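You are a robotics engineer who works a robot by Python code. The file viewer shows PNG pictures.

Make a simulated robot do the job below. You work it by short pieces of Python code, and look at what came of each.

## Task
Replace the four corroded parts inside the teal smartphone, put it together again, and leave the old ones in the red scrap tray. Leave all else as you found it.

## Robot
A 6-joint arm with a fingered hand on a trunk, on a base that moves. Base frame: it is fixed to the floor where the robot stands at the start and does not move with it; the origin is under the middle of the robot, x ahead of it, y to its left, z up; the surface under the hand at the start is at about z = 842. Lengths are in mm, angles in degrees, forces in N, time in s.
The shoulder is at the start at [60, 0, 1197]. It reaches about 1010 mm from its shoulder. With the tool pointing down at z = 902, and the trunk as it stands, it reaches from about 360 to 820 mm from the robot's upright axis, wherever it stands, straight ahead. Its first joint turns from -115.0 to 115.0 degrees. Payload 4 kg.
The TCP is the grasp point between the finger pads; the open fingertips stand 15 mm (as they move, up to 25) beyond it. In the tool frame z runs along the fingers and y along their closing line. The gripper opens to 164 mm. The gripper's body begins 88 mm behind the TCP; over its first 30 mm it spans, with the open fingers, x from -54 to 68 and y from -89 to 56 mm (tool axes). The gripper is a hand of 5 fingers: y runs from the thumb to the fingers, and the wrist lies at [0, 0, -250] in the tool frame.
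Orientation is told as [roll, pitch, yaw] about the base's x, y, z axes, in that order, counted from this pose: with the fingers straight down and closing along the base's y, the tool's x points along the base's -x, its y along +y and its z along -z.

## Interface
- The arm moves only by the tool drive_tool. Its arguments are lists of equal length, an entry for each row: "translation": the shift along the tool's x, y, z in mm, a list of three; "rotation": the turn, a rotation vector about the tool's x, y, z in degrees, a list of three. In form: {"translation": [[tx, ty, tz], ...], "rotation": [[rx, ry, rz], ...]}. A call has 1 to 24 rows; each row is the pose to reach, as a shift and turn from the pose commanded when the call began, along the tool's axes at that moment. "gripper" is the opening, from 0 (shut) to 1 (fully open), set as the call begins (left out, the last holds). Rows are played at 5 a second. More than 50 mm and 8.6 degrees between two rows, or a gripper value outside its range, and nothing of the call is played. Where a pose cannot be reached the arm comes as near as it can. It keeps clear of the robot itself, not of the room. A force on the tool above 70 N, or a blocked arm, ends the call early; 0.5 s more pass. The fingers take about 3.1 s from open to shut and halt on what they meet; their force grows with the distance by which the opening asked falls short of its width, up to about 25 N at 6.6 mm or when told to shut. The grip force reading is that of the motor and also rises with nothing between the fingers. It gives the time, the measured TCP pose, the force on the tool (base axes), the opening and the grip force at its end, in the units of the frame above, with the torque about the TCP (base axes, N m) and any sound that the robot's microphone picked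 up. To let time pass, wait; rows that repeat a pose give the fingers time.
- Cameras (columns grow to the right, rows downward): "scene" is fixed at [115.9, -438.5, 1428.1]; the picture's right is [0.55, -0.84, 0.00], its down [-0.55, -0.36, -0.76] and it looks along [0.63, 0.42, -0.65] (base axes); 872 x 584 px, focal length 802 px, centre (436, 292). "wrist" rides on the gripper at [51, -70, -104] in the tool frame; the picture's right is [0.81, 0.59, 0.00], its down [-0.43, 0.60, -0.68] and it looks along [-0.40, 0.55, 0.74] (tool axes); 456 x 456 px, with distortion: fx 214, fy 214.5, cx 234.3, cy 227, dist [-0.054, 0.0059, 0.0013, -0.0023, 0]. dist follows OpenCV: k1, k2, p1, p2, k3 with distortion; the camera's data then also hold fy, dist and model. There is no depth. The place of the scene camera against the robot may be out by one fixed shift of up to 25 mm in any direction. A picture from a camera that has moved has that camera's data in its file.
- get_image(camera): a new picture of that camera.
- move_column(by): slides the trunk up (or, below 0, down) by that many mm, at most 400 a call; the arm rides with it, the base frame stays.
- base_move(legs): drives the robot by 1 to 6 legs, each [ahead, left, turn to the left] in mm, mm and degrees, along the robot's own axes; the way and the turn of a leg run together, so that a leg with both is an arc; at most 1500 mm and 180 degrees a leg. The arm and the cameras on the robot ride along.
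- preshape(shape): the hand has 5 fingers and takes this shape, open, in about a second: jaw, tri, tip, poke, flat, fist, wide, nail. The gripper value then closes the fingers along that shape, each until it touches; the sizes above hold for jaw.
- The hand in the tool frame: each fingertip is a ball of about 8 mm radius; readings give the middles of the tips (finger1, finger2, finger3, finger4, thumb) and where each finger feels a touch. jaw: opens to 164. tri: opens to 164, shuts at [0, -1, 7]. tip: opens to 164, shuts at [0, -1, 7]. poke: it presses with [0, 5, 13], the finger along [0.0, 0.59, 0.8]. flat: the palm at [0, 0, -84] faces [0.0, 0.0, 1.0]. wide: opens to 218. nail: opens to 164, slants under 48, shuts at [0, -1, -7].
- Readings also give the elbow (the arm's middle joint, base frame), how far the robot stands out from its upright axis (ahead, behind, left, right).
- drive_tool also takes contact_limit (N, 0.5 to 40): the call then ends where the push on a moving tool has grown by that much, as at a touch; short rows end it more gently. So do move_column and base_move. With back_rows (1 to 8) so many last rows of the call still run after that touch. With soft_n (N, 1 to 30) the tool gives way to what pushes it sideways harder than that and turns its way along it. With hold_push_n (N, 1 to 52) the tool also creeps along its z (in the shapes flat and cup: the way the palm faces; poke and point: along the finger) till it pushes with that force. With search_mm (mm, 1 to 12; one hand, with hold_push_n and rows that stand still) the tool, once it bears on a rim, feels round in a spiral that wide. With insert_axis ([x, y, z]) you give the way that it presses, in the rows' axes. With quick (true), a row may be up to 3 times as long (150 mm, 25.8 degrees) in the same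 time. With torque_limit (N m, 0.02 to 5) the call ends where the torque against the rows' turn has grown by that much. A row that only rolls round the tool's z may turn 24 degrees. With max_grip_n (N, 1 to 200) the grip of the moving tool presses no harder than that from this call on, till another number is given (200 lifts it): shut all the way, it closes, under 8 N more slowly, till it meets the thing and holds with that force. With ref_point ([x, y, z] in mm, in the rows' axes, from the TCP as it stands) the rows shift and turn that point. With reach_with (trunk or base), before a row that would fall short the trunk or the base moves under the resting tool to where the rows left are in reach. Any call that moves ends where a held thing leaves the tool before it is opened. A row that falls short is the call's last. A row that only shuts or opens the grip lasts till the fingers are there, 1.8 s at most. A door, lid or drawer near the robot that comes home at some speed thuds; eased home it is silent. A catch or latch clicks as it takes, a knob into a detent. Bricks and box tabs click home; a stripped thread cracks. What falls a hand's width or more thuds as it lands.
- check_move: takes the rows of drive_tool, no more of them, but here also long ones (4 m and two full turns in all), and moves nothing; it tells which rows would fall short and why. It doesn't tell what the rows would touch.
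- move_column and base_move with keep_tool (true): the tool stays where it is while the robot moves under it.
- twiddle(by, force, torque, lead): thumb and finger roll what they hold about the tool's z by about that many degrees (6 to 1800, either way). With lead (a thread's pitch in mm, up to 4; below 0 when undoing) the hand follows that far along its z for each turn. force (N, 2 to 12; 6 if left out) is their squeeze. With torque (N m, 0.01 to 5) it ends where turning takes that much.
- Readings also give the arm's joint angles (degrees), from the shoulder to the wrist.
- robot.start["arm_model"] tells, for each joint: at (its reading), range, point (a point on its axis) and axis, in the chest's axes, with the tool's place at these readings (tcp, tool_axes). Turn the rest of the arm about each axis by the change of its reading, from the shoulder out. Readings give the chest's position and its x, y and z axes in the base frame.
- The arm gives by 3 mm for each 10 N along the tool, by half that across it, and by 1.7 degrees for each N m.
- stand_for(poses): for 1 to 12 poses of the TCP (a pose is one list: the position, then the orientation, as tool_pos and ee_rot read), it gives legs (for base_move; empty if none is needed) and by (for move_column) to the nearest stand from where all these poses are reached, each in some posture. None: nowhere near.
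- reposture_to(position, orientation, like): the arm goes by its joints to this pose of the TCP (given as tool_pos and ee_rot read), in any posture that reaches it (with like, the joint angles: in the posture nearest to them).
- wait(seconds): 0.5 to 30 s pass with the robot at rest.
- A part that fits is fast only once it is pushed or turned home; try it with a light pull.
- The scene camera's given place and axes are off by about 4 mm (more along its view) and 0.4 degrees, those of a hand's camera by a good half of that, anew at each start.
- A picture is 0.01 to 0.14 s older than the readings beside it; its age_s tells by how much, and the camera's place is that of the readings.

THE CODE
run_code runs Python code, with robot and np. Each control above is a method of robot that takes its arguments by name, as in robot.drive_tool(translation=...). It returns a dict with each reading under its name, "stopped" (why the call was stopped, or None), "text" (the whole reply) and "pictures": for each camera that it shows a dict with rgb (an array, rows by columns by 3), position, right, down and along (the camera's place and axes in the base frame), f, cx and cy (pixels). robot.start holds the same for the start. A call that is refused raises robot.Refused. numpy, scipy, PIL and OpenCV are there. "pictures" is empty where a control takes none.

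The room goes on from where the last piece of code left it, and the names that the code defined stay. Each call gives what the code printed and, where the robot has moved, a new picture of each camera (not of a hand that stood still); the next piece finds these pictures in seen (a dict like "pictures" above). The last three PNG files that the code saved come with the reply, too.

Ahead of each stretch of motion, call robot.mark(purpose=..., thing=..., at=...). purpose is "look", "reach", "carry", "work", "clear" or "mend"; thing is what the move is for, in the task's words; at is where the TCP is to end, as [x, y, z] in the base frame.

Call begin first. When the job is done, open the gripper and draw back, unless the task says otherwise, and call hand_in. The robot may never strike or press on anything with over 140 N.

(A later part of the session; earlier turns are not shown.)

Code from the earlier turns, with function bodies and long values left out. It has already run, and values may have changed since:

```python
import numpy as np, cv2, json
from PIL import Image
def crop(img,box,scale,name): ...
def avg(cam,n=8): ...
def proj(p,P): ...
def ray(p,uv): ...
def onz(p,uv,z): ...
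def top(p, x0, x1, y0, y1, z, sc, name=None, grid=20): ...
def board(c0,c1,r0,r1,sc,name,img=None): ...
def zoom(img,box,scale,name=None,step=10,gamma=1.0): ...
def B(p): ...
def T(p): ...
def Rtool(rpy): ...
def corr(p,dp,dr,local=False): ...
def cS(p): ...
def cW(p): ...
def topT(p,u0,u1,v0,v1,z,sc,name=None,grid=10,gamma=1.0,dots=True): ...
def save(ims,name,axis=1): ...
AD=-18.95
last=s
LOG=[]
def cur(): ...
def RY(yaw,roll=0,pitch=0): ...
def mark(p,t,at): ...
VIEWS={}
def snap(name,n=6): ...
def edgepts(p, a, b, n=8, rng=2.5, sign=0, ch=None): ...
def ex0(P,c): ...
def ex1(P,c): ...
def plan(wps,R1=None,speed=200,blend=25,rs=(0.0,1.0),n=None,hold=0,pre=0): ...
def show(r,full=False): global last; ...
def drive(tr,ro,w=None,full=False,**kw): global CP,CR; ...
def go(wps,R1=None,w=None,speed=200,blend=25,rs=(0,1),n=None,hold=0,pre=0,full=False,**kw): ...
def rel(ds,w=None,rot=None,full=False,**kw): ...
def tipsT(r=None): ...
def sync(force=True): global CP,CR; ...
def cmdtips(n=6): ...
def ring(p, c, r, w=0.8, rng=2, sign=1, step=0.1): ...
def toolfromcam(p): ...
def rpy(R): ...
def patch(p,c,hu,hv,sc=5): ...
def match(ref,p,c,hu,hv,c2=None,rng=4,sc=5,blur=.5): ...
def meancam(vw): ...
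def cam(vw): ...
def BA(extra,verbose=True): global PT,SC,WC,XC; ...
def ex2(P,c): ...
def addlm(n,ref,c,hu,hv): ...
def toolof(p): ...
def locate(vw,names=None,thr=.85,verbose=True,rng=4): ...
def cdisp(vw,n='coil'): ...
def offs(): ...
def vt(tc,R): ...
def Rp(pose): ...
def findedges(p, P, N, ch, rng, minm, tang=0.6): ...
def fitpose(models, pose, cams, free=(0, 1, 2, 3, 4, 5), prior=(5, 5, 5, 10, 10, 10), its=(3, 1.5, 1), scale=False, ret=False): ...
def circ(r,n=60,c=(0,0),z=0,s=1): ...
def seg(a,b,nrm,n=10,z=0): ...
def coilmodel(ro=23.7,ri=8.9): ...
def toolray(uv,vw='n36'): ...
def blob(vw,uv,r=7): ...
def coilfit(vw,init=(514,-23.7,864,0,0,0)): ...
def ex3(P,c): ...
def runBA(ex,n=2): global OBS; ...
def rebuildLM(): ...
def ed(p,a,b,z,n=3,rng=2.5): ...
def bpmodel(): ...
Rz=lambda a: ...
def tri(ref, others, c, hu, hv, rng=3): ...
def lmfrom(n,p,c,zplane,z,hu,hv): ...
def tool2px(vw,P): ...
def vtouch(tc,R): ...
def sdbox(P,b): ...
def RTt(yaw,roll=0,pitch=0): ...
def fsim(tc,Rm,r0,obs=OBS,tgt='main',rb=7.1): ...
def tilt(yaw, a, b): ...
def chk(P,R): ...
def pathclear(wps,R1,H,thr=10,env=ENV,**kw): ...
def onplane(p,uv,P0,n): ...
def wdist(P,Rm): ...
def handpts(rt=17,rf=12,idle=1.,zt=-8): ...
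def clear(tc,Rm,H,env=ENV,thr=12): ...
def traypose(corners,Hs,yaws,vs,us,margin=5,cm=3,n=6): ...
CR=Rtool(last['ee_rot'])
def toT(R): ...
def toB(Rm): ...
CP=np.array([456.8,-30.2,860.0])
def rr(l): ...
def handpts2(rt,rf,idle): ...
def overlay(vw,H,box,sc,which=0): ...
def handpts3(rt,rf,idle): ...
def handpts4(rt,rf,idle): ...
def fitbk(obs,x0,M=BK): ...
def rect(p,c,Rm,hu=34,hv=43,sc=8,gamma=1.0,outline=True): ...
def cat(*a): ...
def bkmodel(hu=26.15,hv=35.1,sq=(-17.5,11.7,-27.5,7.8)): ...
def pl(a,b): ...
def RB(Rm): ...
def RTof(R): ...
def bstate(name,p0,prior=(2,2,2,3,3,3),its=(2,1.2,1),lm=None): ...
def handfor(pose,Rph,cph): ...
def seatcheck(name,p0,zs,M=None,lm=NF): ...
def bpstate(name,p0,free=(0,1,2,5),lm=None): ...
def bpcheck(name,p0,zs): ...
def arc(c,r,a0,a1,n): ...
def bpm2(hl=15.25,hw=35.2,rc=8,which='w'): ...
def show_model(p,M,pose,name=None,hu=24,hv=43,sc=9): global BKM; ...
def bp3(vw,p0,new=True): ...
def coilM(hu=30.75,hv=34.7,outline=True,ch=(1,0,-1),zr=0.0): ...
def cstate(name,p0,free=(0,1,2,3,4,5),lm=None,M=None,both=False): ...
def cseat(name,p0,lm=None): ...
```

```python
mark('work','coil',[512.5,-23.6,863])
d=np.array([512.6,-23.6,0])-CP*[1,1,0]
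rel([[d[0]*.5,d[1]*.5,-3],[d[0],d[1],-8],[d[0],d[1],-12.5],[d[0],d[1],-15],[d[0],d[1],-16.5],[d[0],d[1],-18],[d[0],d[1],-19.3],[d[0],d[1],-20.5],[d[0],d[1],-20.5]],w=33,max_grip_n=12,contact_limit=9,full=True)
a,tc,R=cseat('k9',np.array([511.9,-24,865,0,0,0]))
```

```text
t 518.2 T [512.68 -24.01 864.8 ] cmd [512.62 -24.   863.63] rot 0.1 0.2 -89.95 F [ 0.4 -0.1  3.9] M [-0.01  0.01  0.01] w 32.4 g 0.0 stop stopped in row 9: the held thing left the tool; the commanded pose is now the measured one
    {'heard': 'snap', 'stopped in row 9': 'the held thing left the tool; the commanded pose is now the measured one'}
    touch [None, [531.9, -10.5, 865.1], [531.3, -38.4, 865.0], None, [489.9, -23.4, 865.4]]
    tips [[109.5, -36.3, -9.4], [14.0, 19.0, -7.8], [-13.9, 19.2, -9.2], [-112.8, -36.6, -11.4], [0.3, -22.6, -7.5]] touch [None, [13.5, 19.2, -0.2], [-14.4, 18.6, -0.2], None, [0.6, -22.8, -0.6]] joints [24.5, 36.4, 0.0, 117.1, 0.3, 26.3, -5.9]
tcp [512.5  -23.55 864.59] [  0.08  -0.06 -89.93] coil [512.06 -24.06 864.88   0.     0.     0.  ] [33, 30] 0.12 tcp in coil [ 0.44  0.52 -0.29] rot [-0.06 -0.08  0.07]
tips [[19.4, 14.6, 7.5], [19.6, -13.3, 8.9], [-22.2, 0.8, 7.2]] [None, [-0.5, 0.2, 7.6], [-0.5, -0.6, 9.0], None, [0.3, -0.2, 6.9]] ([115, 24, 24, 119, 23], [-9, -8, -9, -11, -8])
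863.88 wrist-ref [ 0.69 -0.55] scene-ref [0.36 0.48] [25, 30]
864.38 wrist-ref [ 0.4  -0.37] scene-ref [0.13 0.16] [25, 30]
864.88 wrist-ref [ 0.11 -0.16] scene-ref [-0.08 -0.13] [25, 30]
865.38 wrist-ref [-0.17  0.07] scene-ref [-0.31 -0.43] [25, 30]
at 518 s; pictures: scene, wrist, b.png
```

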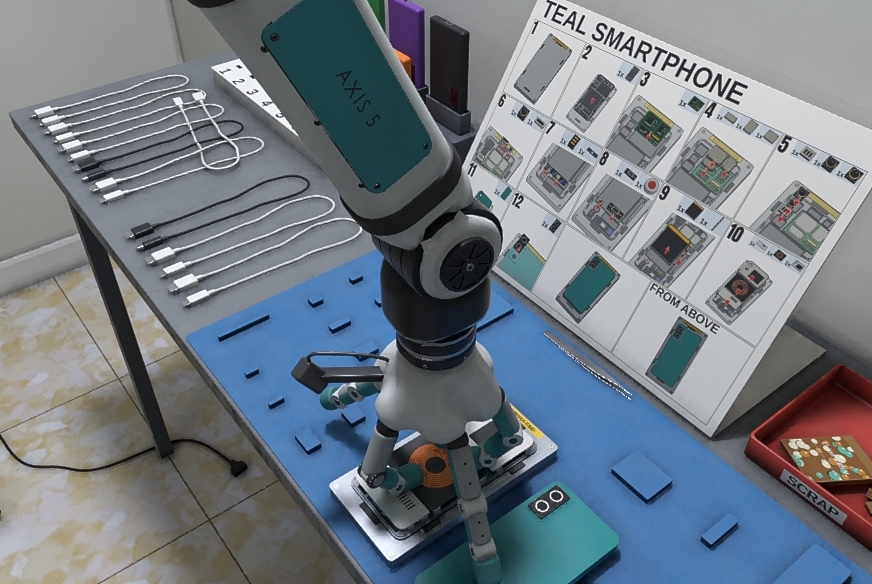

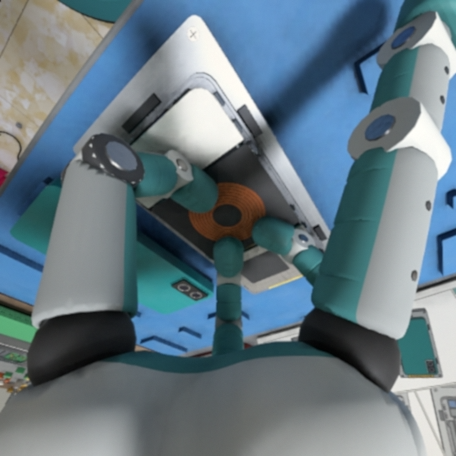

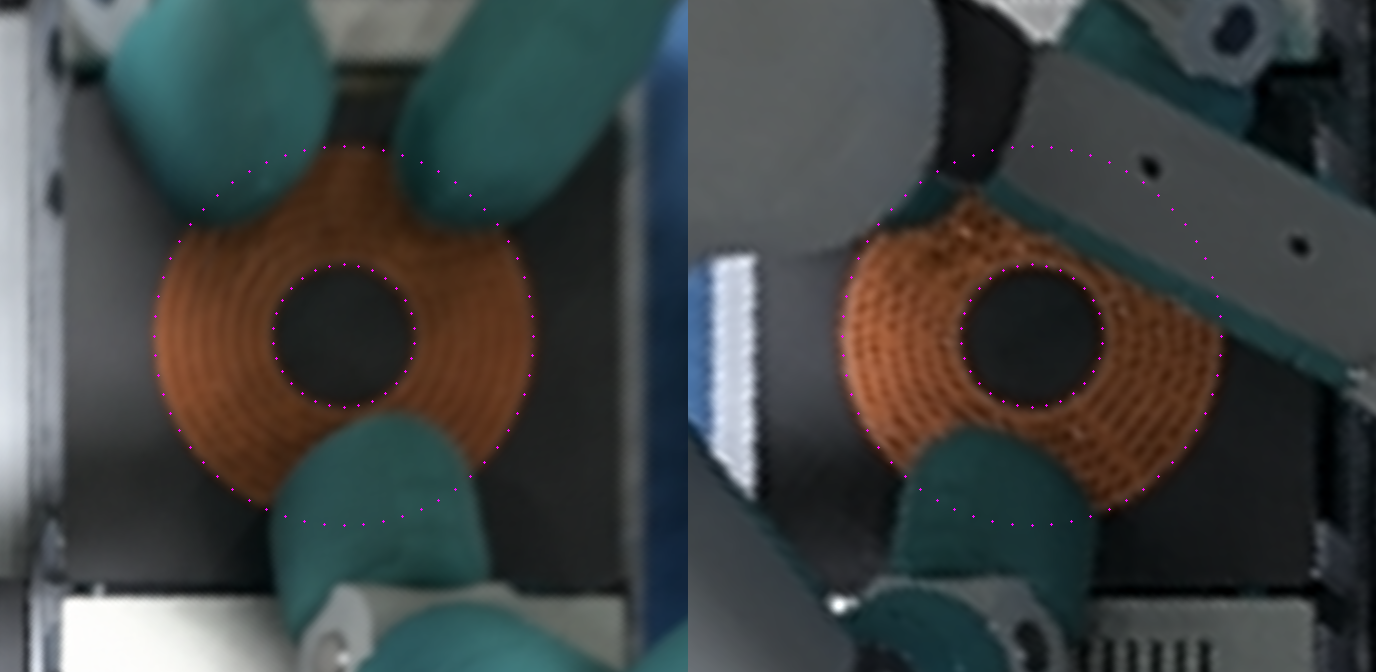

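```python
for i,l in enumerate(LOG[:22]):
    f=np.array(l['fingertips'])
    tch=[None if a_ is None else (np.array(a_)-b_).round(0).astype(int).tolist() for a_,b_ in zip(l.get('touch') or [None]*5,f)]
    print(i,l['time'],T(l['tool_pos']).round(1).tolist(),l['ee_rot'][:2],round((l['ee_rot'][2]-AD+180)%360-180,1),'w',l['width'],'g',l['grasp_force'],'F',T(l['force']).round(1).tolist(),l.get('heard'),l.get('stopped'))
    print('     ',f.round(0).astype(int).tolist(),tch)
```

```text
0 0.9 [519.9, 3.2, 1041.5] [0.0, 0.1] 18.9 w 164.0 g 0.0 F [-0.2, -0.2, -0.3] None None
      [[110, -36, -10], [53, 73, 7], [-54, 73, 7], [-111, -36, -10], [0, -90, 7]] [None, None, None, None, None]
1 3.1 [523.0, -26.9, 926.6] [-0.1, 0.1] -0.2 w 99.1 g 0.0 F [0.0, -0.6, 0.2] None None
      [[112, -36, -9], [34, 47, 8], [-35, 46, 7], [-113, -38, -11], [-1, -59, 7]] [None, None, None, None, None]
2 4.0 [522.2, -21.3, 890.0] [0.0, -0.3] 0.3 w 99.5 g 0.1 F [-0.4, -0.0, 0.0] None None
      [[112, -37, -11], [34, 46, 7], [-35, 46, 7], [-112, -37, -11], [-1, -59, 7]] [None, None, None, None, None]
3 5.5 [524.0, -21.4, 873.0] [0.2, 0.2] -0.1 w 99.5 g 0.0 F [-0.6, 0.3, -0.6] None None
      [[111, -36, -9], [34, 46, 7], [-35, 46, 7], [-112, -36, -9], [-1, -59, 7]] [None, None, None, None, None]
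4 7.8 [524.5, -20.4, 877.4] [1.0, 0.0] -0.2 w 68.2 g 17.8 F [-0.6, 3.1, 9.8] None None
      [[100, -32, 0], [24, 37, 6], [-23, 37, 7], [-95, -31, 2], [0, -40, 3]] [None, [1, -3, 7], [-1, -2, 6], None, [0, -3, 9]]
5 10.1 [523.8, -20.1, 879.6] [1.4, 0.2] -0.2 w 97.1 g 0.1 F [-0.1, 0.3, 0.4] None stopped in row 1: the force on the tool changed by as much as was asked; the commanded pose now lies on the row's line, as far along as the tool got
      [[113, -36, -10], [31, 45, 6], [-32, 45, 6], [-112, -36, -10], [0, -58, 6]] [None, None, None, None, None]
6 11.0 [524.4, -20.6, 875.7] [1.4, 0.2] -0.2 w 95.6 g 0.1 F [-0.1, 0.4, 0.5] None None
      [[113, -36, -10], [34, 45, 6], [-32, 45, 6], [-112, -36, -10], [0, -56, 6]] [None, None, None, None, None]
7 12.2 [525.1, -18.0, 869.5] [-0.4, -0.1] -0.3 w 95.6 g 0.1 F [0.1, 0.8, 0.9] None None
      [[113, -37, -12], [34, 45, 6], [-33, 45, 6], [-112, -36, -10], [0, -56, 6]] [None, None, None, None, None]
8 17.8 [524.9, -17.0, 868.4] [0.0, 0.1] -0.2 w 85.3 g 13.4 F [-0.0, 5.0, -1.1] None None
      [[89, -29, 4], [29, 43, 8], [-29, 42, 7], [-89, -28, 5], [0, -51, 6]] [None, [5, -2, 8], [-3, -2, 9], None, [0, 6, 0]]
9 22.2 [524.7, -18.0, 868.0] [-0.1, 0.1] -0.2 w 91.5 g 0.0 F [0.8, 1.6, -1.6] None None
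      [[112, -36, -10], [31, 44, 8], [-31, 44, 8], [-111, -37, -10], [0, -54, 7]] [None, None, [-5, -2, 9], None, None]
10 22.9 [524.0, -18.3, 872.9] [-0.1, 0.1] -0.2 w 94.4 g 0.1 F [0.2, -0.3, 0.7] None None
      [[112, -37, -10], [32, 44, 7], [-33, 45, 7], [-112, -37, -10], [0, -55, 6]] [None, None, None, None, None]
11 24.2 [526.0, -18.7, 870.8] [-0.1, 0.1] -0.2 w 87.8 g 0.1 F [-1.0, 0.4, -0.4] None None
      [[113, -36, -11], [29, 42, 6], [-30, 42, 7], [-112, -38, -10], [0, -52, 6]] [None, None, None, None, None]
12 25.4 [526.0, -18.9, 869.9] [0.0, 0.0] -0.2 w 87.1 g 0.0 F [0.2, 0.1, 1.6] None stopped in row 2: the force on the tool changed by as much as was asked; the commanded pose now lies on the row's line, as far along as the tool got
      [[113, -36, -11], [29, 42, 6], [-30, 41, 7], [-112, -38, -10], [0, -51, 6]] [None, None, [-2, -2, 9], None, None]
13 26.6 [525.9, -19.4, 869.5] [-0.1, 0.0] -0.2 w 79.9 g 13.9 F [-0.1, -1.2, -0.5] None None
      [[106, -34, -4], [27, 38, 6], [-27, 38, 6], [-106, -34, -5], [0, -48, 6]] [None, [0, -5, -1], [0, -5, 2], None, [-1, 6, -1]]
14 28.4 [524.6, -19.1, 883.4] [-0.1, 0.0] -0.2 w 79.5 g 13.8 F [0.1, 0.0, -0.3] pop None
      [[89, -30, 5], [27, 38, 6], [-27, 38, 6], [-92, -30, 4], [0, -49, 7]] [None, [0, -6, 0], [1, -6, 0], None, [0, 5, 0]]
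15 31.0 [528.9, -128.6, 871.0] [-0.3, -0.1] -0.2 w 77.9 g 14.1 F [-0.2, -0.8, 0.1] None None
      [[89, -30, 5], [28, 38, 6], [-27, 37, 6], [-92, -30, 4], [0, -49, 7]] [None, [-1, -5, 0], [0, -5, 0], None, [1, 6, 0]]
16 33.1 [528.4, -128.7, 859.8] [-0.2, 0.1] -0.3 w 78.2 g 14.4 F [0.3, 0.7, 2.1] None stopped in row 8: the force on the tool changed by as much as was asked; the commanded pose now lies on the row's line, as far along as the tool got
      [[90, -29, 6], [28, 38, 6], [-28, 37, 6], [-92, -30, 4], [0, -50, 7]] [[0, 0, 6], [-1, -6, 0], [1, -6, 0], None, [0, 6, 0]]
17 33.9 [512.1, -126.0, 863.0] [-0.2, -0.2] -0.3 w 78.2 g 13.8 F [-0.5, -0.4, -1.2] None None
      [[89, -29, 6], [28, 38, 6], [-28, 37, 6], [-92, -30, 4], [0, -50, 7]] [None, [0, -7, 0], [1, -6, 0], None, [0, 5, 0]]
18 35.2 [512.3, -127.6, 861.9] [-0.2, -0.1] -0.3 w 79.8 g 14.3 F [1.0, -0.1, 0.5] None stopped in row 4: the force on the tool changed by as much as was asked; the commanded pose now lies on the row's line, as far along as the tool got
      [[89, -29, 6], [28, 38, 6], [-28, 37, 6], [-92, -30, 4], [0, -50, 7]] [None, [-1, -7, 0], [0, -5, 0], None, [0, 6, 0]]
19 36.9 [512.1, -127.7, 861.7] [-0.2, -0.1] -0.3 w 92.6 g 0.1 F [0.5, -0.5, 0.4] None None
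      [[109, -35, -8], [32, 44, 6], [-32, 42, 6], [-108, -35, -7], [0, -56, 7]] [None, None, None, None, None]
20 38.8 [518.2, -19.7, 904.8] [-0.2, -0.1] -0.3 w 92.6 g 0.0 F [0.3, -0.3, -0.1] None None
      [[113, -36, -11], [32, 44, 6], [-32, 42, 6], [-108, -35, -7], [0, -56, 7]] [None, None, None, None, None]
21 39.7 [518.3, -19.8, 904.8] [-0.2, -0.1] -0.3 w 163.2 g 0.1 F [0.6, 0.2, -0.3] None None
      [[113, -36, -11], [52, 71, 7], [-54, 73, 7], [-112, -36, -10], [0, -90, 7]] [None, None, None, None, None]
at 518 s; pictures: none, as the robot has not moved
```

```python
ims=[]
for vw in ['cover_grip','cover_up','cover_down']:
    ims.append(np.concatenate([cv2.resize(VIEWS[vw][0]['rgb'][300:584,300:700],None,fx=1.5,fy=1.5)[:426,:600],cv2.resize(VIEWS[vw][1]['rgb'],(426,426))],1))
save(ims,'a.png',axis=0)
Sx=cS(VIEWS['h1'][0])
save([topT(Sx,420,620,-185,30,858.5,4,gamma=.8),topT(cS(VIEWS['0'][0]),420,620,-185,30,866.7,4,gamma=.8)],'b.png')
```

```text
at 518 s; pictures: a.png, b.png
```

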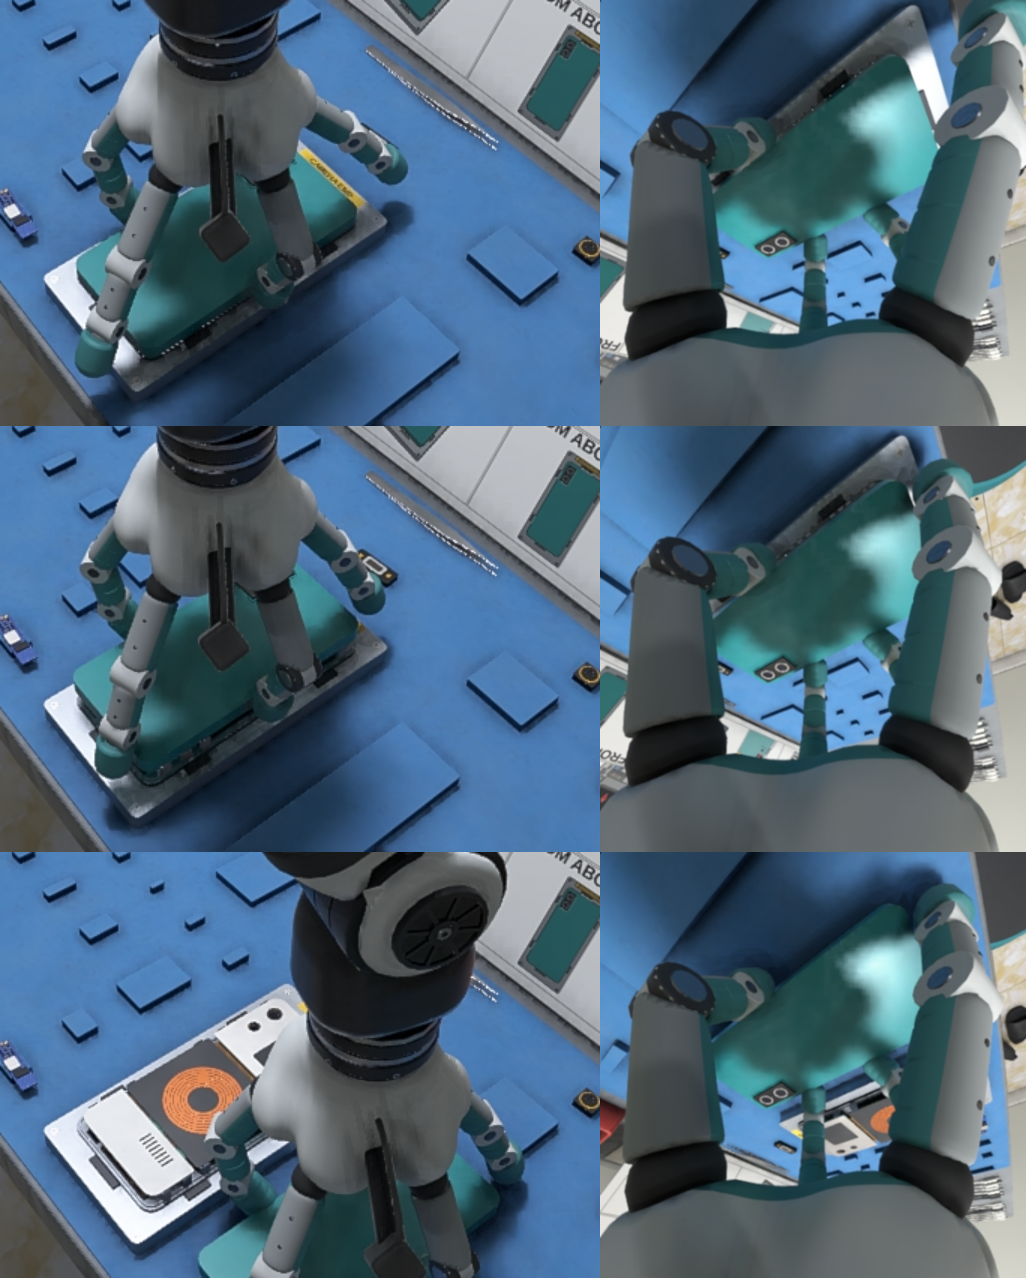

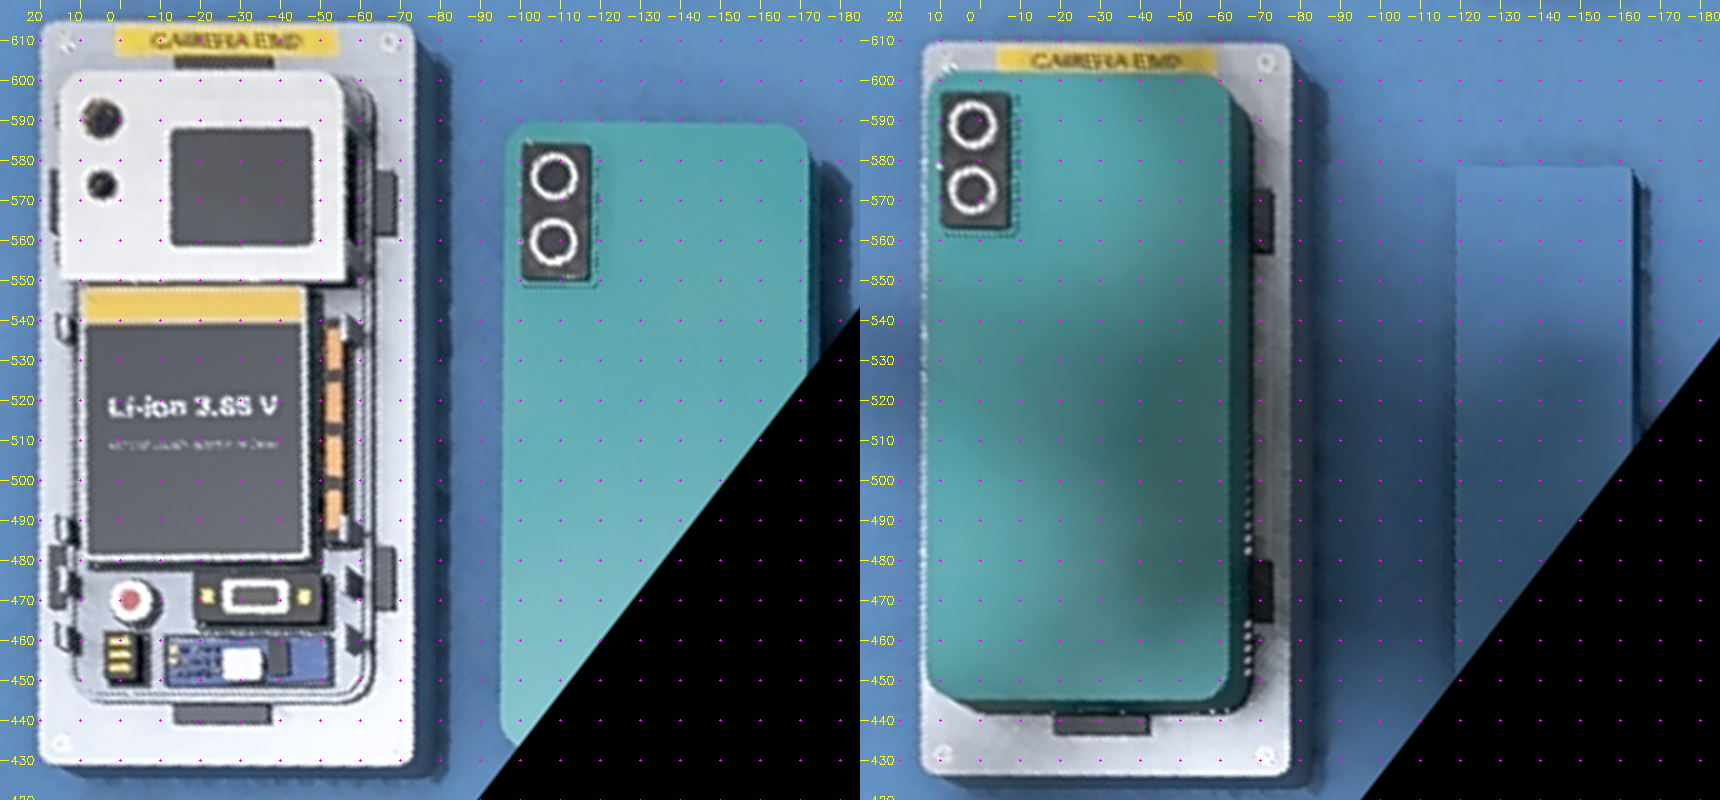

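```python
S0=cS(VIEWS['0'][0])
for vw in ['1','2']: locate(vw)
a=topT(S0,550,612,-22,22,868.2,12,gamma=.8); b=topT(cam('1'),550,612,-22,22,868.2,12,gamma=.8); c=topT(cam('2'),550,612,-22,22,868.2,12,gamma=.8)
save([a,b,c],'a.png')
save([topT(S0,435,612,-75,25,866.7,5,gamma=.8),topT(cam('1'),435,612,-75,25,866.7,5,gamma=.8),topT(cam('cover_grip'),435,612,-75,25,866.7,5,gamma=.8)],'b.png')
```

```text
1 tool [523.28 -26.1  926.19] [ 0.1   0.17 -0.1 ] corr [ 0.21  0.58 -1.28 -0.11  0.06  0.02] [('spk', 0.89, [-0.4, -0.3]), ('padA', 0.94, [0.1, -0.2]), ('padB', 0.93, [0.3, -0.5]), ('padD', 0.96, [0.1, 0.2]), ('padE', 0.94, [-0.1, -0.1]), ('padG', 0.93, [0.0, 0.2]), ('padH', 0.93, [0.2, 0.3]), ('scrFR', 0.91, [0.3, 0.1]), ('scrNL', 0.92, [-0.4, 0.2])]
2 tool [524.25 -20.33 877.82] [ 1.01  0.13 -0.13] corr [-0.24  0.4  -0.04 -0.02  0.04 -0.05] [('padA', 0.94, [-0.0, -0.3]), ('padD', 0.91, [0.4, 0.3]), ('padG', 0.92, [-0.2, -0.1]), ('padH', 0.89, [0.1, 0.2])]
at 518 s; pictures: a.png, b.png
```

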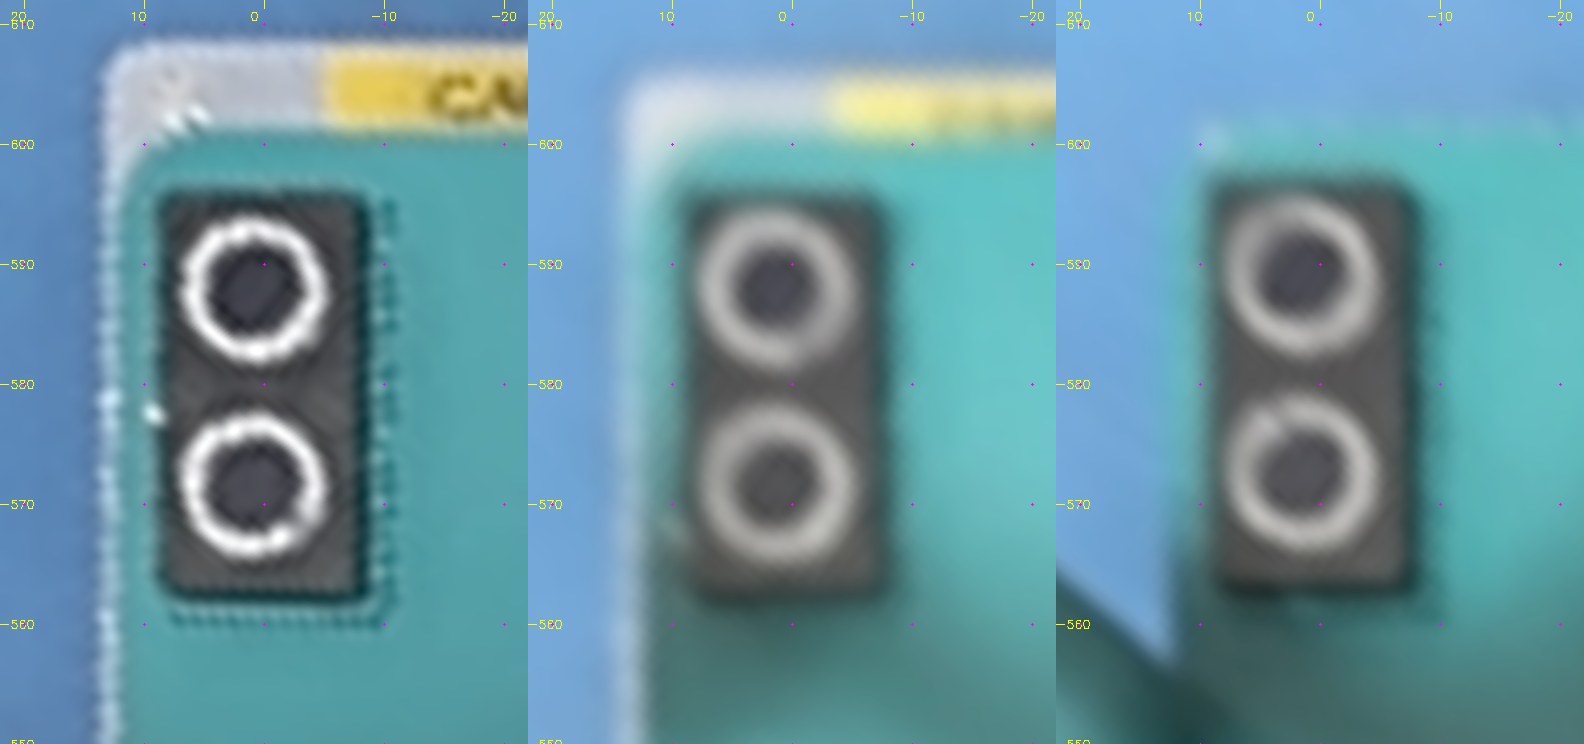

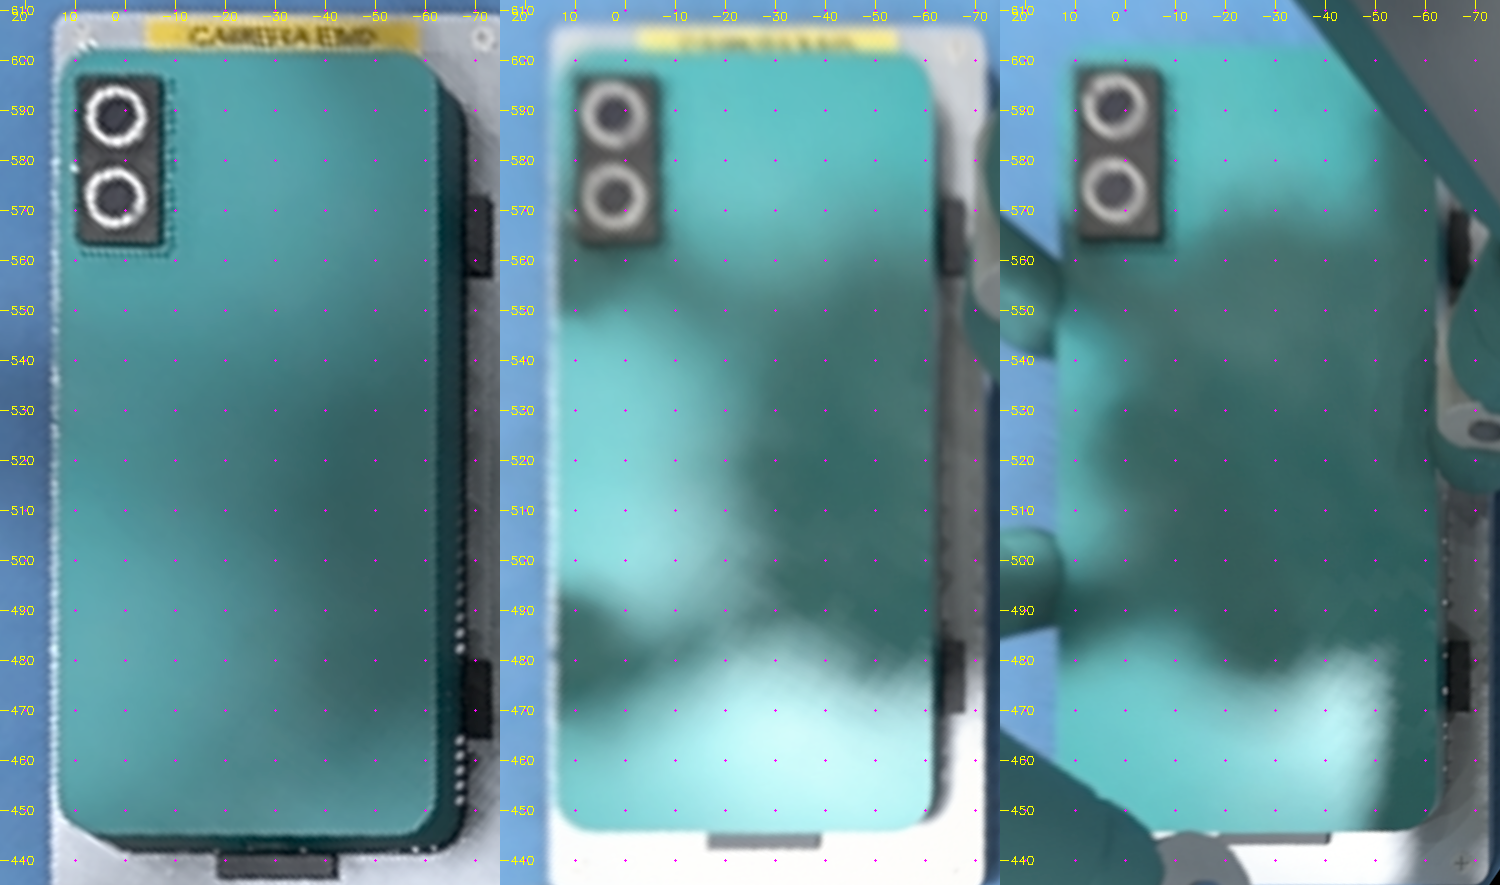

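```python
def ringM(c1=(64.2,25.0),c2=(47.8,25.0),z=2.1):
    return [(*cat(circ(3.8,14,c1,z),circ(3.8,14,c2,z)),(-1,0,0),12),(*cat(circ(6.2,18,c1,z),circ(6.2,18,c2,z)),(1,0,0),12)]
seatC=np.array([523.5,-24.3,866.7,0,0,0])
q,n,e=fitpose(ringM(),seatC,[S0,cam('1'),cam('2'),cam('cover_grip')],free=(0,1,2),its=(1.2,1,1),ret=True); print(q.round(2),n,e)
dz=q[:3]-seatC[:3]
RM=ringM((64.2+dz[0],25+dz[1]),(47.8+dz[0],25+dz[1]),2.1+dz[2])
def covM(hu=78.3,hv=37.7):
    far=cat(seg((hu,-hv+10),(hu,hv-10),(1,0),16),seg((-hu+10,hv),(hu-10,hv),(0,1),44))
    near=cat(seg((-hu,-hv+10),(-hu,hv-10),(-1,0),16),seg((-hu+10,-hv),(hu-10,-hv),(0,-1),44))
    return [(*far,(-1,2,-1),10),(*near,(0,1,0),8)]
CVM=covM()+RM
for nm,p in [('S0',S0),('W1',cam('1')),('W2',cam('2')),('Wg',cam('cover_grip')),('Sg',cS(VIEWS['cover_grip'][0]))]:
    a,n,e=fitpose(CVM,seatC,[p],free=(0,1,5),its=(1.5,1,1),ret=True); print(nm,a.round(2),n,round(e,2))
for vw in ['h1','k0','k4']:
    pcv,n,e=fitpose(CVM,[510.7,-133,858.5,0,0,0],[cS(VIEWS[vw][0])],free=(0,1,5),its=(2,1,1),ret=True); print(vw,pcv.round(2),n,round(e,2))
Image.fromarray(show_model(cS(VIEWS['k4'][0]),CVM,pcv,hu=88,hv=48,sc=5)).save('a.png')
```

```text
[522.8  -25.16 867.96   0.     0.     0.  ] [28, 36, 28, 36, 28, 36, 28, 36] 0.2731148817433261
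S0 [523.31 -24.46 866.7    0.     0.    -0.14] [49, 60, 28, 36] 0.21
W1 [523.37 -23.9  866.7    0.     0.    -0.03] [47, 51, 28, 36] 0.16
W2 [523.79 -24.04 866.7    0.     0.     0.04] [44, 22, 28, 36] 0.26
Wg [523.67 -24.66 866.7    0.     0.    -0.08] [43, 30, 28, 36] 0.26
Sg [523.24 -24.52 866.7    0.     0.    -0.18] [18, 46, 0, 0] 0.12
h1 [ 510.76 -133.49  858.5     0.      0.     -0.73] [60, 17, 28, 36] 0.3
k0 [ 510.75 -133.5   858.5     0.      0.     -0.7 ] [60, 17, 28, 36] 0.31
k4 [ 510.75 -133.5   858.5     0.      0.     -0.7 ] [60, 17, 28, 36] 0.3
at 518 s; pictures: a.png
```

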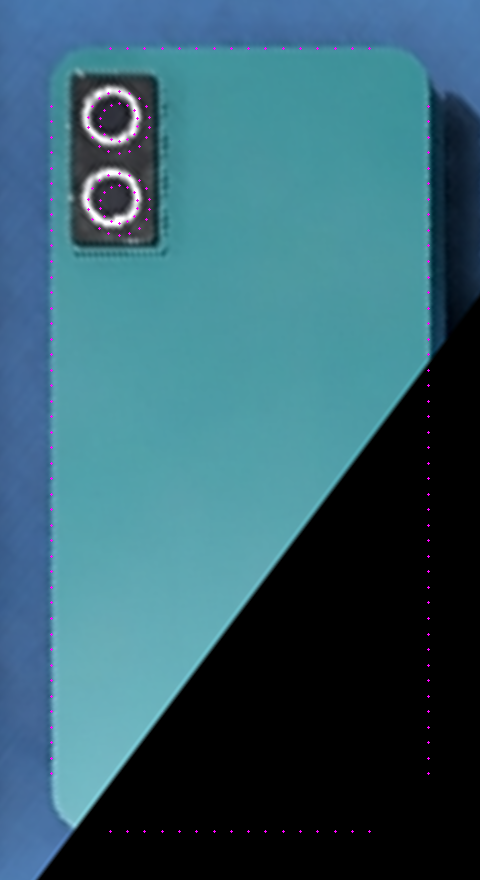

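```python
Pt=np.array([511.4,-128.5,880.0]); mark('reach','back cover',Pt)
rel([[0,0,5],[0,-1,14]])
go([CP+[0,-22,20],Pt+[0,12,16],Pt],RY(-0.55),w=93.5,speed=120,blend=[15,12],rs=(0,.85),hold=1,full=True)
def cvstate(name,p0,free=(0,1,2,5),scene=True,pic=True):
    S,W=snap(name,5); tc,R=locate(name,verbose=False)
    a,n,e=fitpose(CVM,p0,[cam(name)],free=free,its=(2.5,1.2,1,1),ret=True,prior=(3,3,2,2,2,3))
    print('tcp',tc.round(2),rpy(R),'cover',a.round(2),n,round(e,2),'tcp-cover',(tc-a[:3]).round(2))
    b,n,e=fitpose(CVM,a,[S],free=(0,1,5),its=(2,1.2,1),ret=True); print('  scene at that z',b.round(2),n,round(e,2))
    print('tips',((vt(tc,R)-a[:3])@Rp(a)).round(1).tolist(),offs(),rr(last))
    if pic: save([show_model(cam(name),CVM,a,hu=90,hv=55,sc=5),show_model(S,CVM,a,hu=90,hv=55,sc=5)],'b.png')
    return a,tc,R
a,tc,R=cvstate('m0',pcv,free=(0,1,2,3,4,5))
```

```text
t 519.0 T [511.23 -24.09 877.8 ] cmd [512.62 -25.   877.63] rot 0.1 0.2 -89.95 F [0.  0.2 0.3] M [ 0.01 -0.01 -0.03] w 33.7 g 0.1 stop None
t 523.0 T [ 511.27 -127.37  879.8 ] cmd [ 511.4 -128.5  880. ] rot 0.1 0.1 -0.85 F [-0.2  0.6 -0.3] M [-0.01 -0.   -0.03] w 93.3 g 0.0 stop None
    tips [[112.9, -36.8, -10.8], [32.1, 43.9, 8.0], [-32.1, 44.4, 7.4], [-112.8, -36.6, -11.4], [-0.8, -54.1, 5.9]] touch None joints [37.1, 36.2, 0.0, 113.6, 0.4, 30.1, -107.8]
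tcp [ 510.85 -127.76  879.72] [ 0.15  0.05 -0.66] cover [ 510.28 -133.39  858.86    0.01    0.4    -0.28] [59, 47, 28, 36] 0.18 tcp-cover [ 0.57  5.63 20.86]
  scene at that z [ 511.18 -133.71  858.86    0.01    0.4    -0.63] [22, 9, 3, 0] 0.09
tips [[-112.8, -30.5, 30.9], [-31.3, 49.7, 12.8], [32.9, 49.9, 13.8], [112.9, -31.8, 32.8], [0.9, -48.5, 14.9]] [None, None, None, None, None] ([119, 54, 55, 119, 54], [-11, 8, 7, -11, 6])
at 523 s; pictures: scene, wrist, b.png
```

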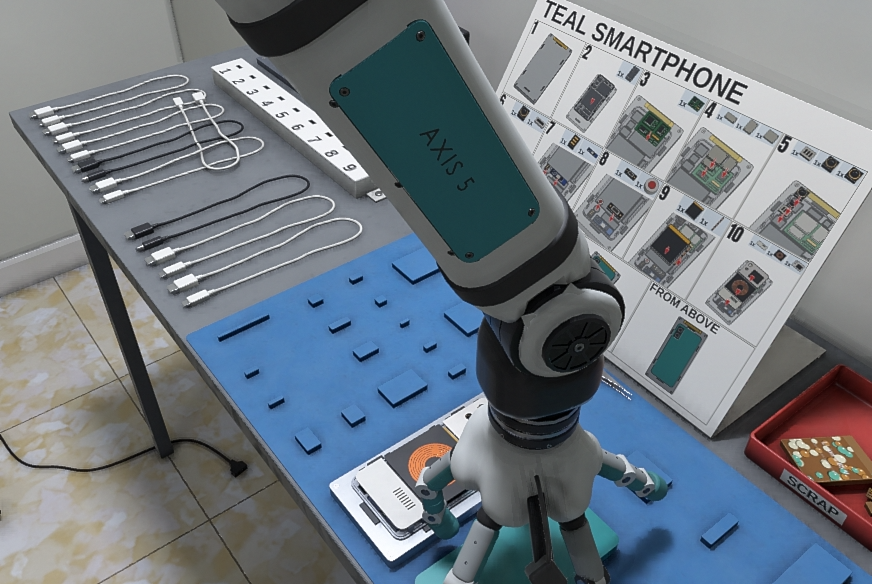

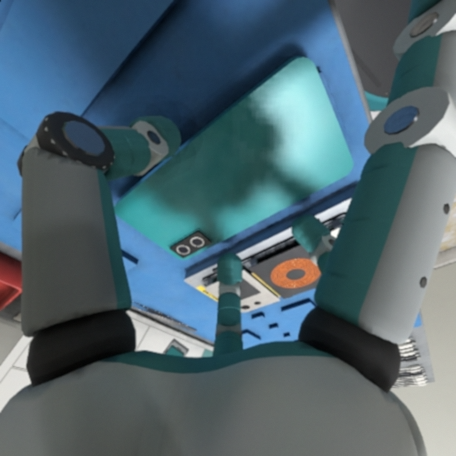

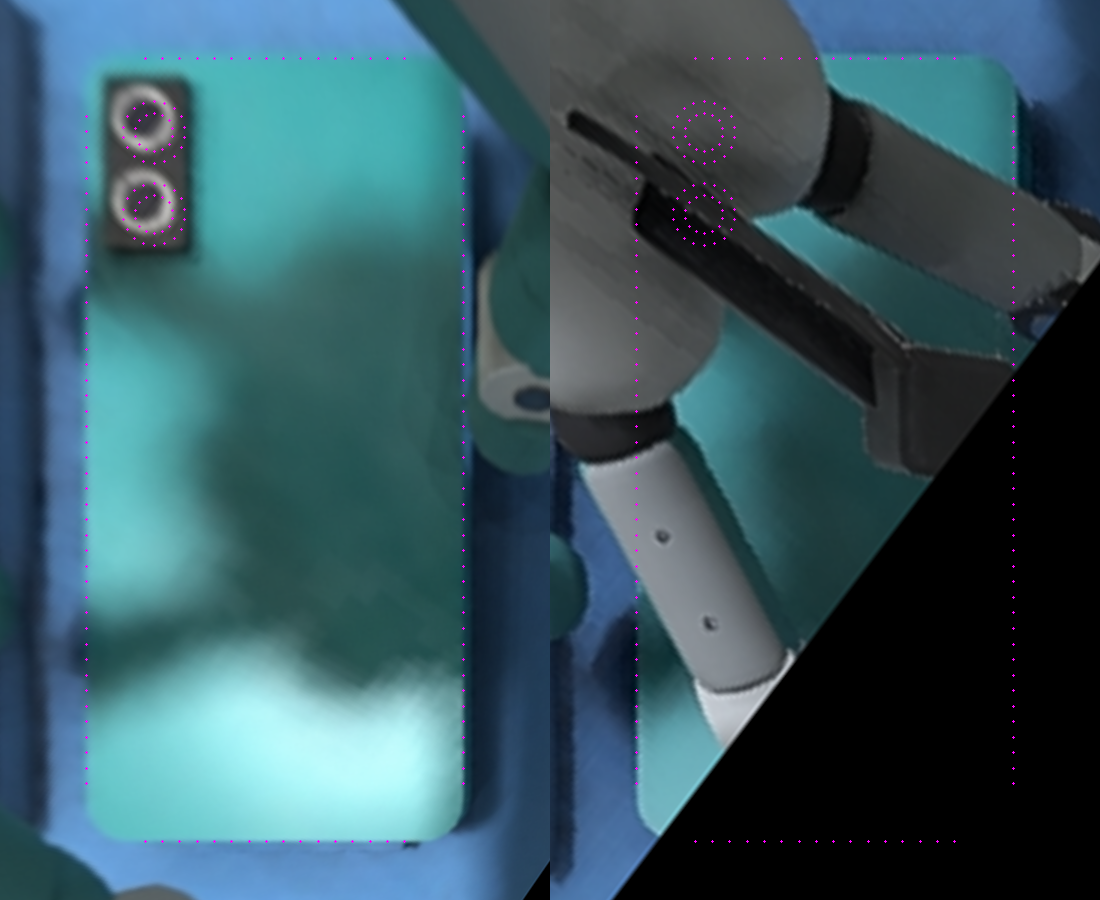

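```python
mark('reach','back cover',CP+[0,-.5,-17.9])
r=rel([[0,-.2,-5],[0,-.5,-11],[0,-.5,-15.5],[0,-.5,-17.9],[0,-.5,-17.9]],contact_limit=4,full=True)
a,tc,R=cvstate('m1',a)
d=tc-a[:3]
if r['stopped'] is None and 1.8<d[2]<3.9 and 3.5<d[1]<6.8:
    rel([[0,0,0]]*4,w=68,max_grip_n=11,full=True)
    a,tc,R=cvstate('m2',a)
```

```text
t 524.2 T [ 511.03 -128.2   860.9 ] cmd [ 511.4 -129.   862.1] rot 0.1 0.1 -0.85 F [ 0.4 -0.3  0.2] M [ 0.02  0.02 -0.03] w 93.3 g 0.0 stop None
    tips [[112.9, -36.8, -10.8], [32.1, 43.9, 8.0], [-32.1, 44.4, 7.4], [-112.8, -36.6, -11.4], [-0.8, -54.1, 5.9]] touch None joints [37.2, 38.5, 0.0, 113.2, 0.4, 28.3, -107.9]
tcp [ 510.48 -128.62  861.35] [ 0.2   0.06 -0.58] cover [ 510.57 -133.83  858.04    0.01    0.4    -0.21] [53, 43, 28, 36] 0.23 tcp-cover [-0.09  5.22  3.31]
  scene at that z [ 511.69 -133.32  858.04    0.01    0.4    -0.81] [22, 9, 0, 1] 0.11
tips [[-113.4, -30.9, 13.3], [-31.9, 49.3, -4.8], [32.3, 49.5, -3.7], [112.3, -32.1, 15.2], [0.3, -48.9, -2.7]] [None, None, None, None, None] ([119, 54, 55, 119, 54], [-11, 8, 7, -11, 6])
t 526.1 T [ 510.93 -128.23  860.9 ] cmd [ 511.4 -129.   862.1] rot 0.1 0.1 -0.85 F [-1.5 -0.4 -0.9] M [ 0.03 -0.01 -0.02] w 80.9 g 11.1 stop None
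    {'mean force': [-0.22, 0.04, -0.02]}
    touch [None, [484.8, -94.9, 854.8], [538.9, -96.0, 855.1], None, [510.5, -171.3, 854.3]]
    tips [[95.6, -31.6, 3.1], [26.8, 38.9, 5.9], [-28.0, 38.4, 5.3], [-89.9, -29.0, 4.9], [0.4, -47.7, 6.0]] touch [None, [26.6, 32.9, 6.2], [-27.5, 32.6, 5.8], None, [-0.2, -43.1, 6.5]] joints [37.2, 38.5, 0.0, 113.2, 0.4, 28.2, -107.8]
tcp [ 509.98 -128.22  861.18] [ 0.22  0.09 -0.54] cover [ 510.09 -133.16  858.03    0.01    0.4    -0.17] [43, 28, 28, 36] 0.27 tcp-cover [-0.11  4.94  3.15]
  scene at that z [ 511.74 -132.95  858.03    0.01    0.4    -0.85] [19, 12, 0, 1] 0.11
tips [[-95.9, -26.0, -0.6], [-26.7, 44.1, -2.7], [28.1, 43.1, -1.8], [89.6, -24.6, -1.4], [-0.8, -42.7, -3.0]] [None, [-0.2, -6.0, 0.3], [0.5, -5.8, 0.5], None, [-0.6, 4.6, 0.5]] ([101, 47, 48, 94, 48], [3, 6, 5, 5, 6])
at 526 s; pictures: scene, wrist, b.png
```

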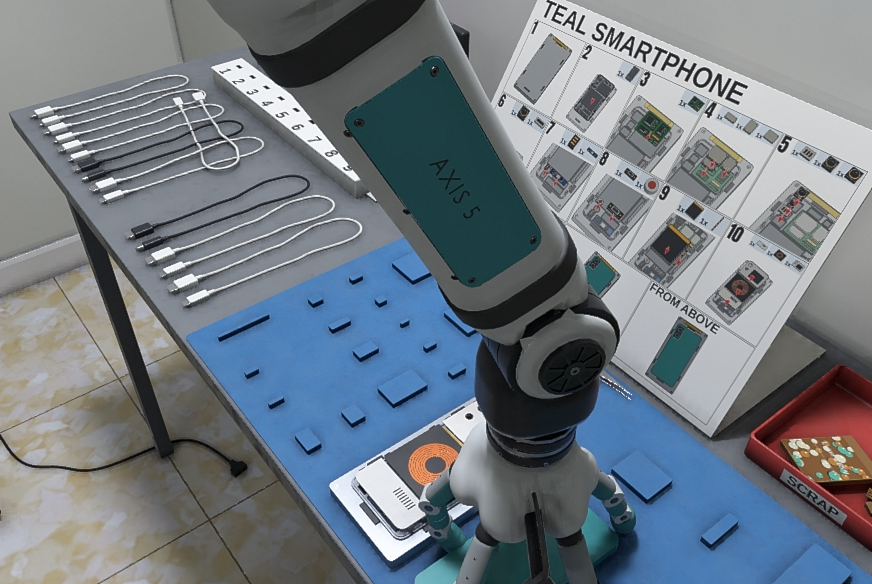

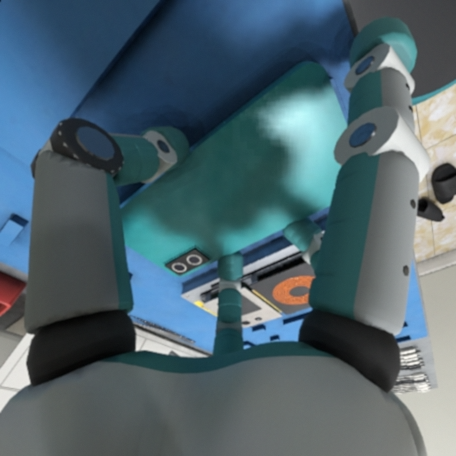

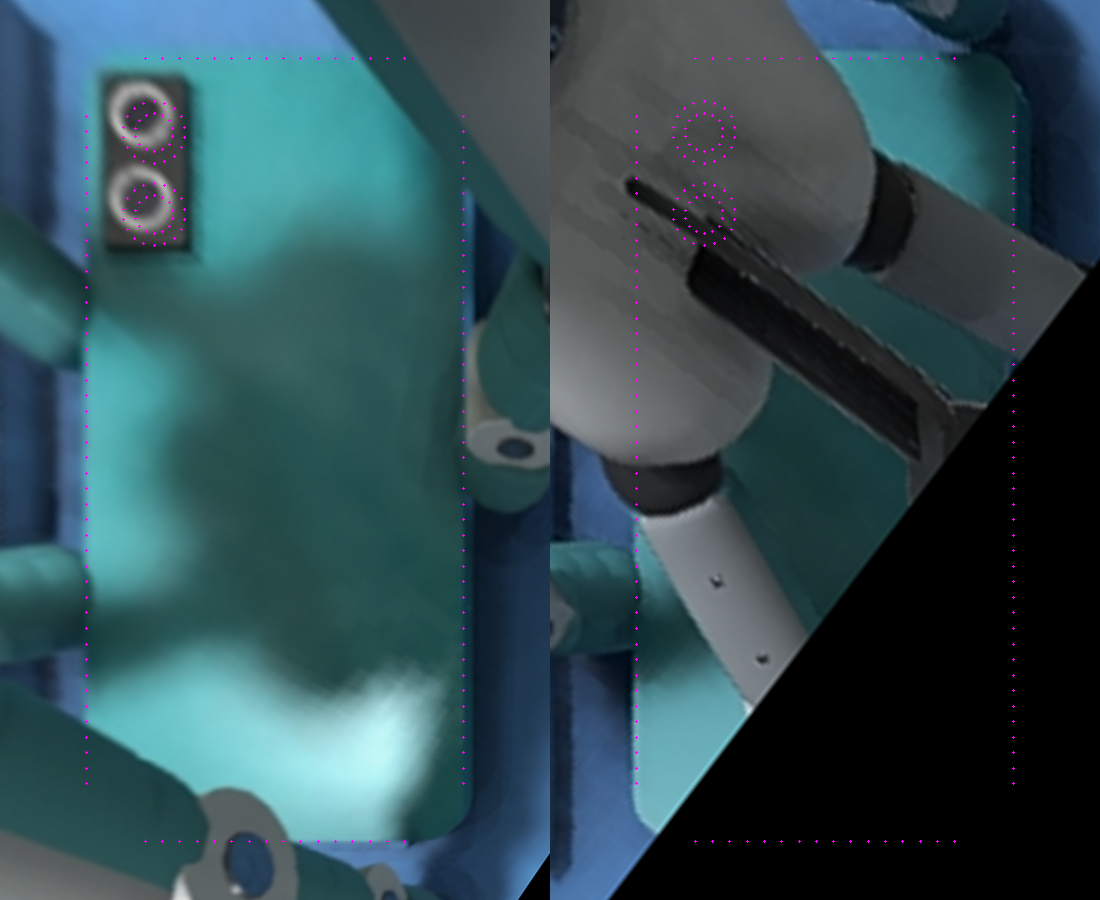

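```python
Pt=np.array([523.7,-19.9,882.5]); mark('carry','back cover',Pt)
wps=[CP+[0,0,31],Pt+[0,0,10],Pt]
tr,ro=plan(wps,RY(0.0),speed=100,blend=[14,8],hold=1)
print(len(tr),[(CP+T(CR@t)).round().tolist() for t in tr])
drive(tr,ro,None,True)
a,tc,R=cvstate('m3',np.r_[T(last['tool_pos'])-[0,5,3],0,0,0],free=(0,1,2,3,4,5))
locate('m3')
```

```text
12 [[511.0, -129.0, 865.0], [511.0, -129.0, 873.0], [512.0, -127.0, 887.0], [513.0, -111.0, 893.0], [515.0, -93.0, 893.0], [518.0, -74.0, 893.0], [520.0, -56.0, 893.0], [522.0, -38.0, 893.0], [523.0, -24.0, 892.0], [524.0, -20.0, 885.0], [524.0, -20.0, 882.0], [524.0, -20.0, 882.0]]
t 528.6 T [522.88 -17.97 882.6 ] cmd [523.7 -19.9 882.5] rot 0.2 -0.2 -0.25 F [-0.3 -0.1 -0.8] M [-0.02  0.06  0.02] w 80.9 g 10.6 stop None
    touch [None, [495.0, 13.6, 876.5], [551.2, 14.4, 876.6], None, [522.9, -61.2, 876.7]]
    tips [[89.9, -29.2, 5.7], [28.2, 38.0, 6.4], [-27.7, 37.8, 6.3], [-88.6, -28.5, 4.8], [-1.0, -48.9, 5.9]] touch [None, [28.0, 31.4, 6.1], [-28.2, 32.5, 6.2], None, [-0.2, -43.2, 5.7]] joints [23.9, 34.8, 0.0, 115.7, 0.5, 29.2, -95.1]
tcp [523.61 -19.14 882.69] [ 0.24 -0.27 -0.21] cover [521.17 -25.57 880.48   0.28  -1.08  -0.99] [42, 22, 28, 36] 0.22 tcp-cover [2.44 6.43 2.21]
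  scene at that z [522.71 -25.93 880.48   0.28  -1.08  -0.75] [28, 40, 0, 0] 0.24
tips [[-87.2, -24.0, -2.3], [-26.4, 44.1, -3.9], [29.5, 44.7, -4.6], [91.2, -20.8, -3.9], [4.0, -42.4, -3.7]] [None, [-0.2, -6.6, -0.3], [-0.5, -5.3, -0.1], None, [0.8, 5.7, -0.2]] ([95, 47, 47, 93, 49], [6, 6, 6, 5, 6])
m3 tool [523.61 -19.14 882.69] [ 0.24 -0.27 -0.21] corr [ 0.89 -0.43 -0.09 -0.03 -0.16  0.02] [('padA', 0.94, [-0.2, -0.2]), ('padD', 0.91, [0.3, 0.1]), ('padG', 0.92, [-0.3, -0.0]), ('padH', 0.9, [-0.1, 0.2])]
at 529 s; pictures: scene, wrist, b.png
```

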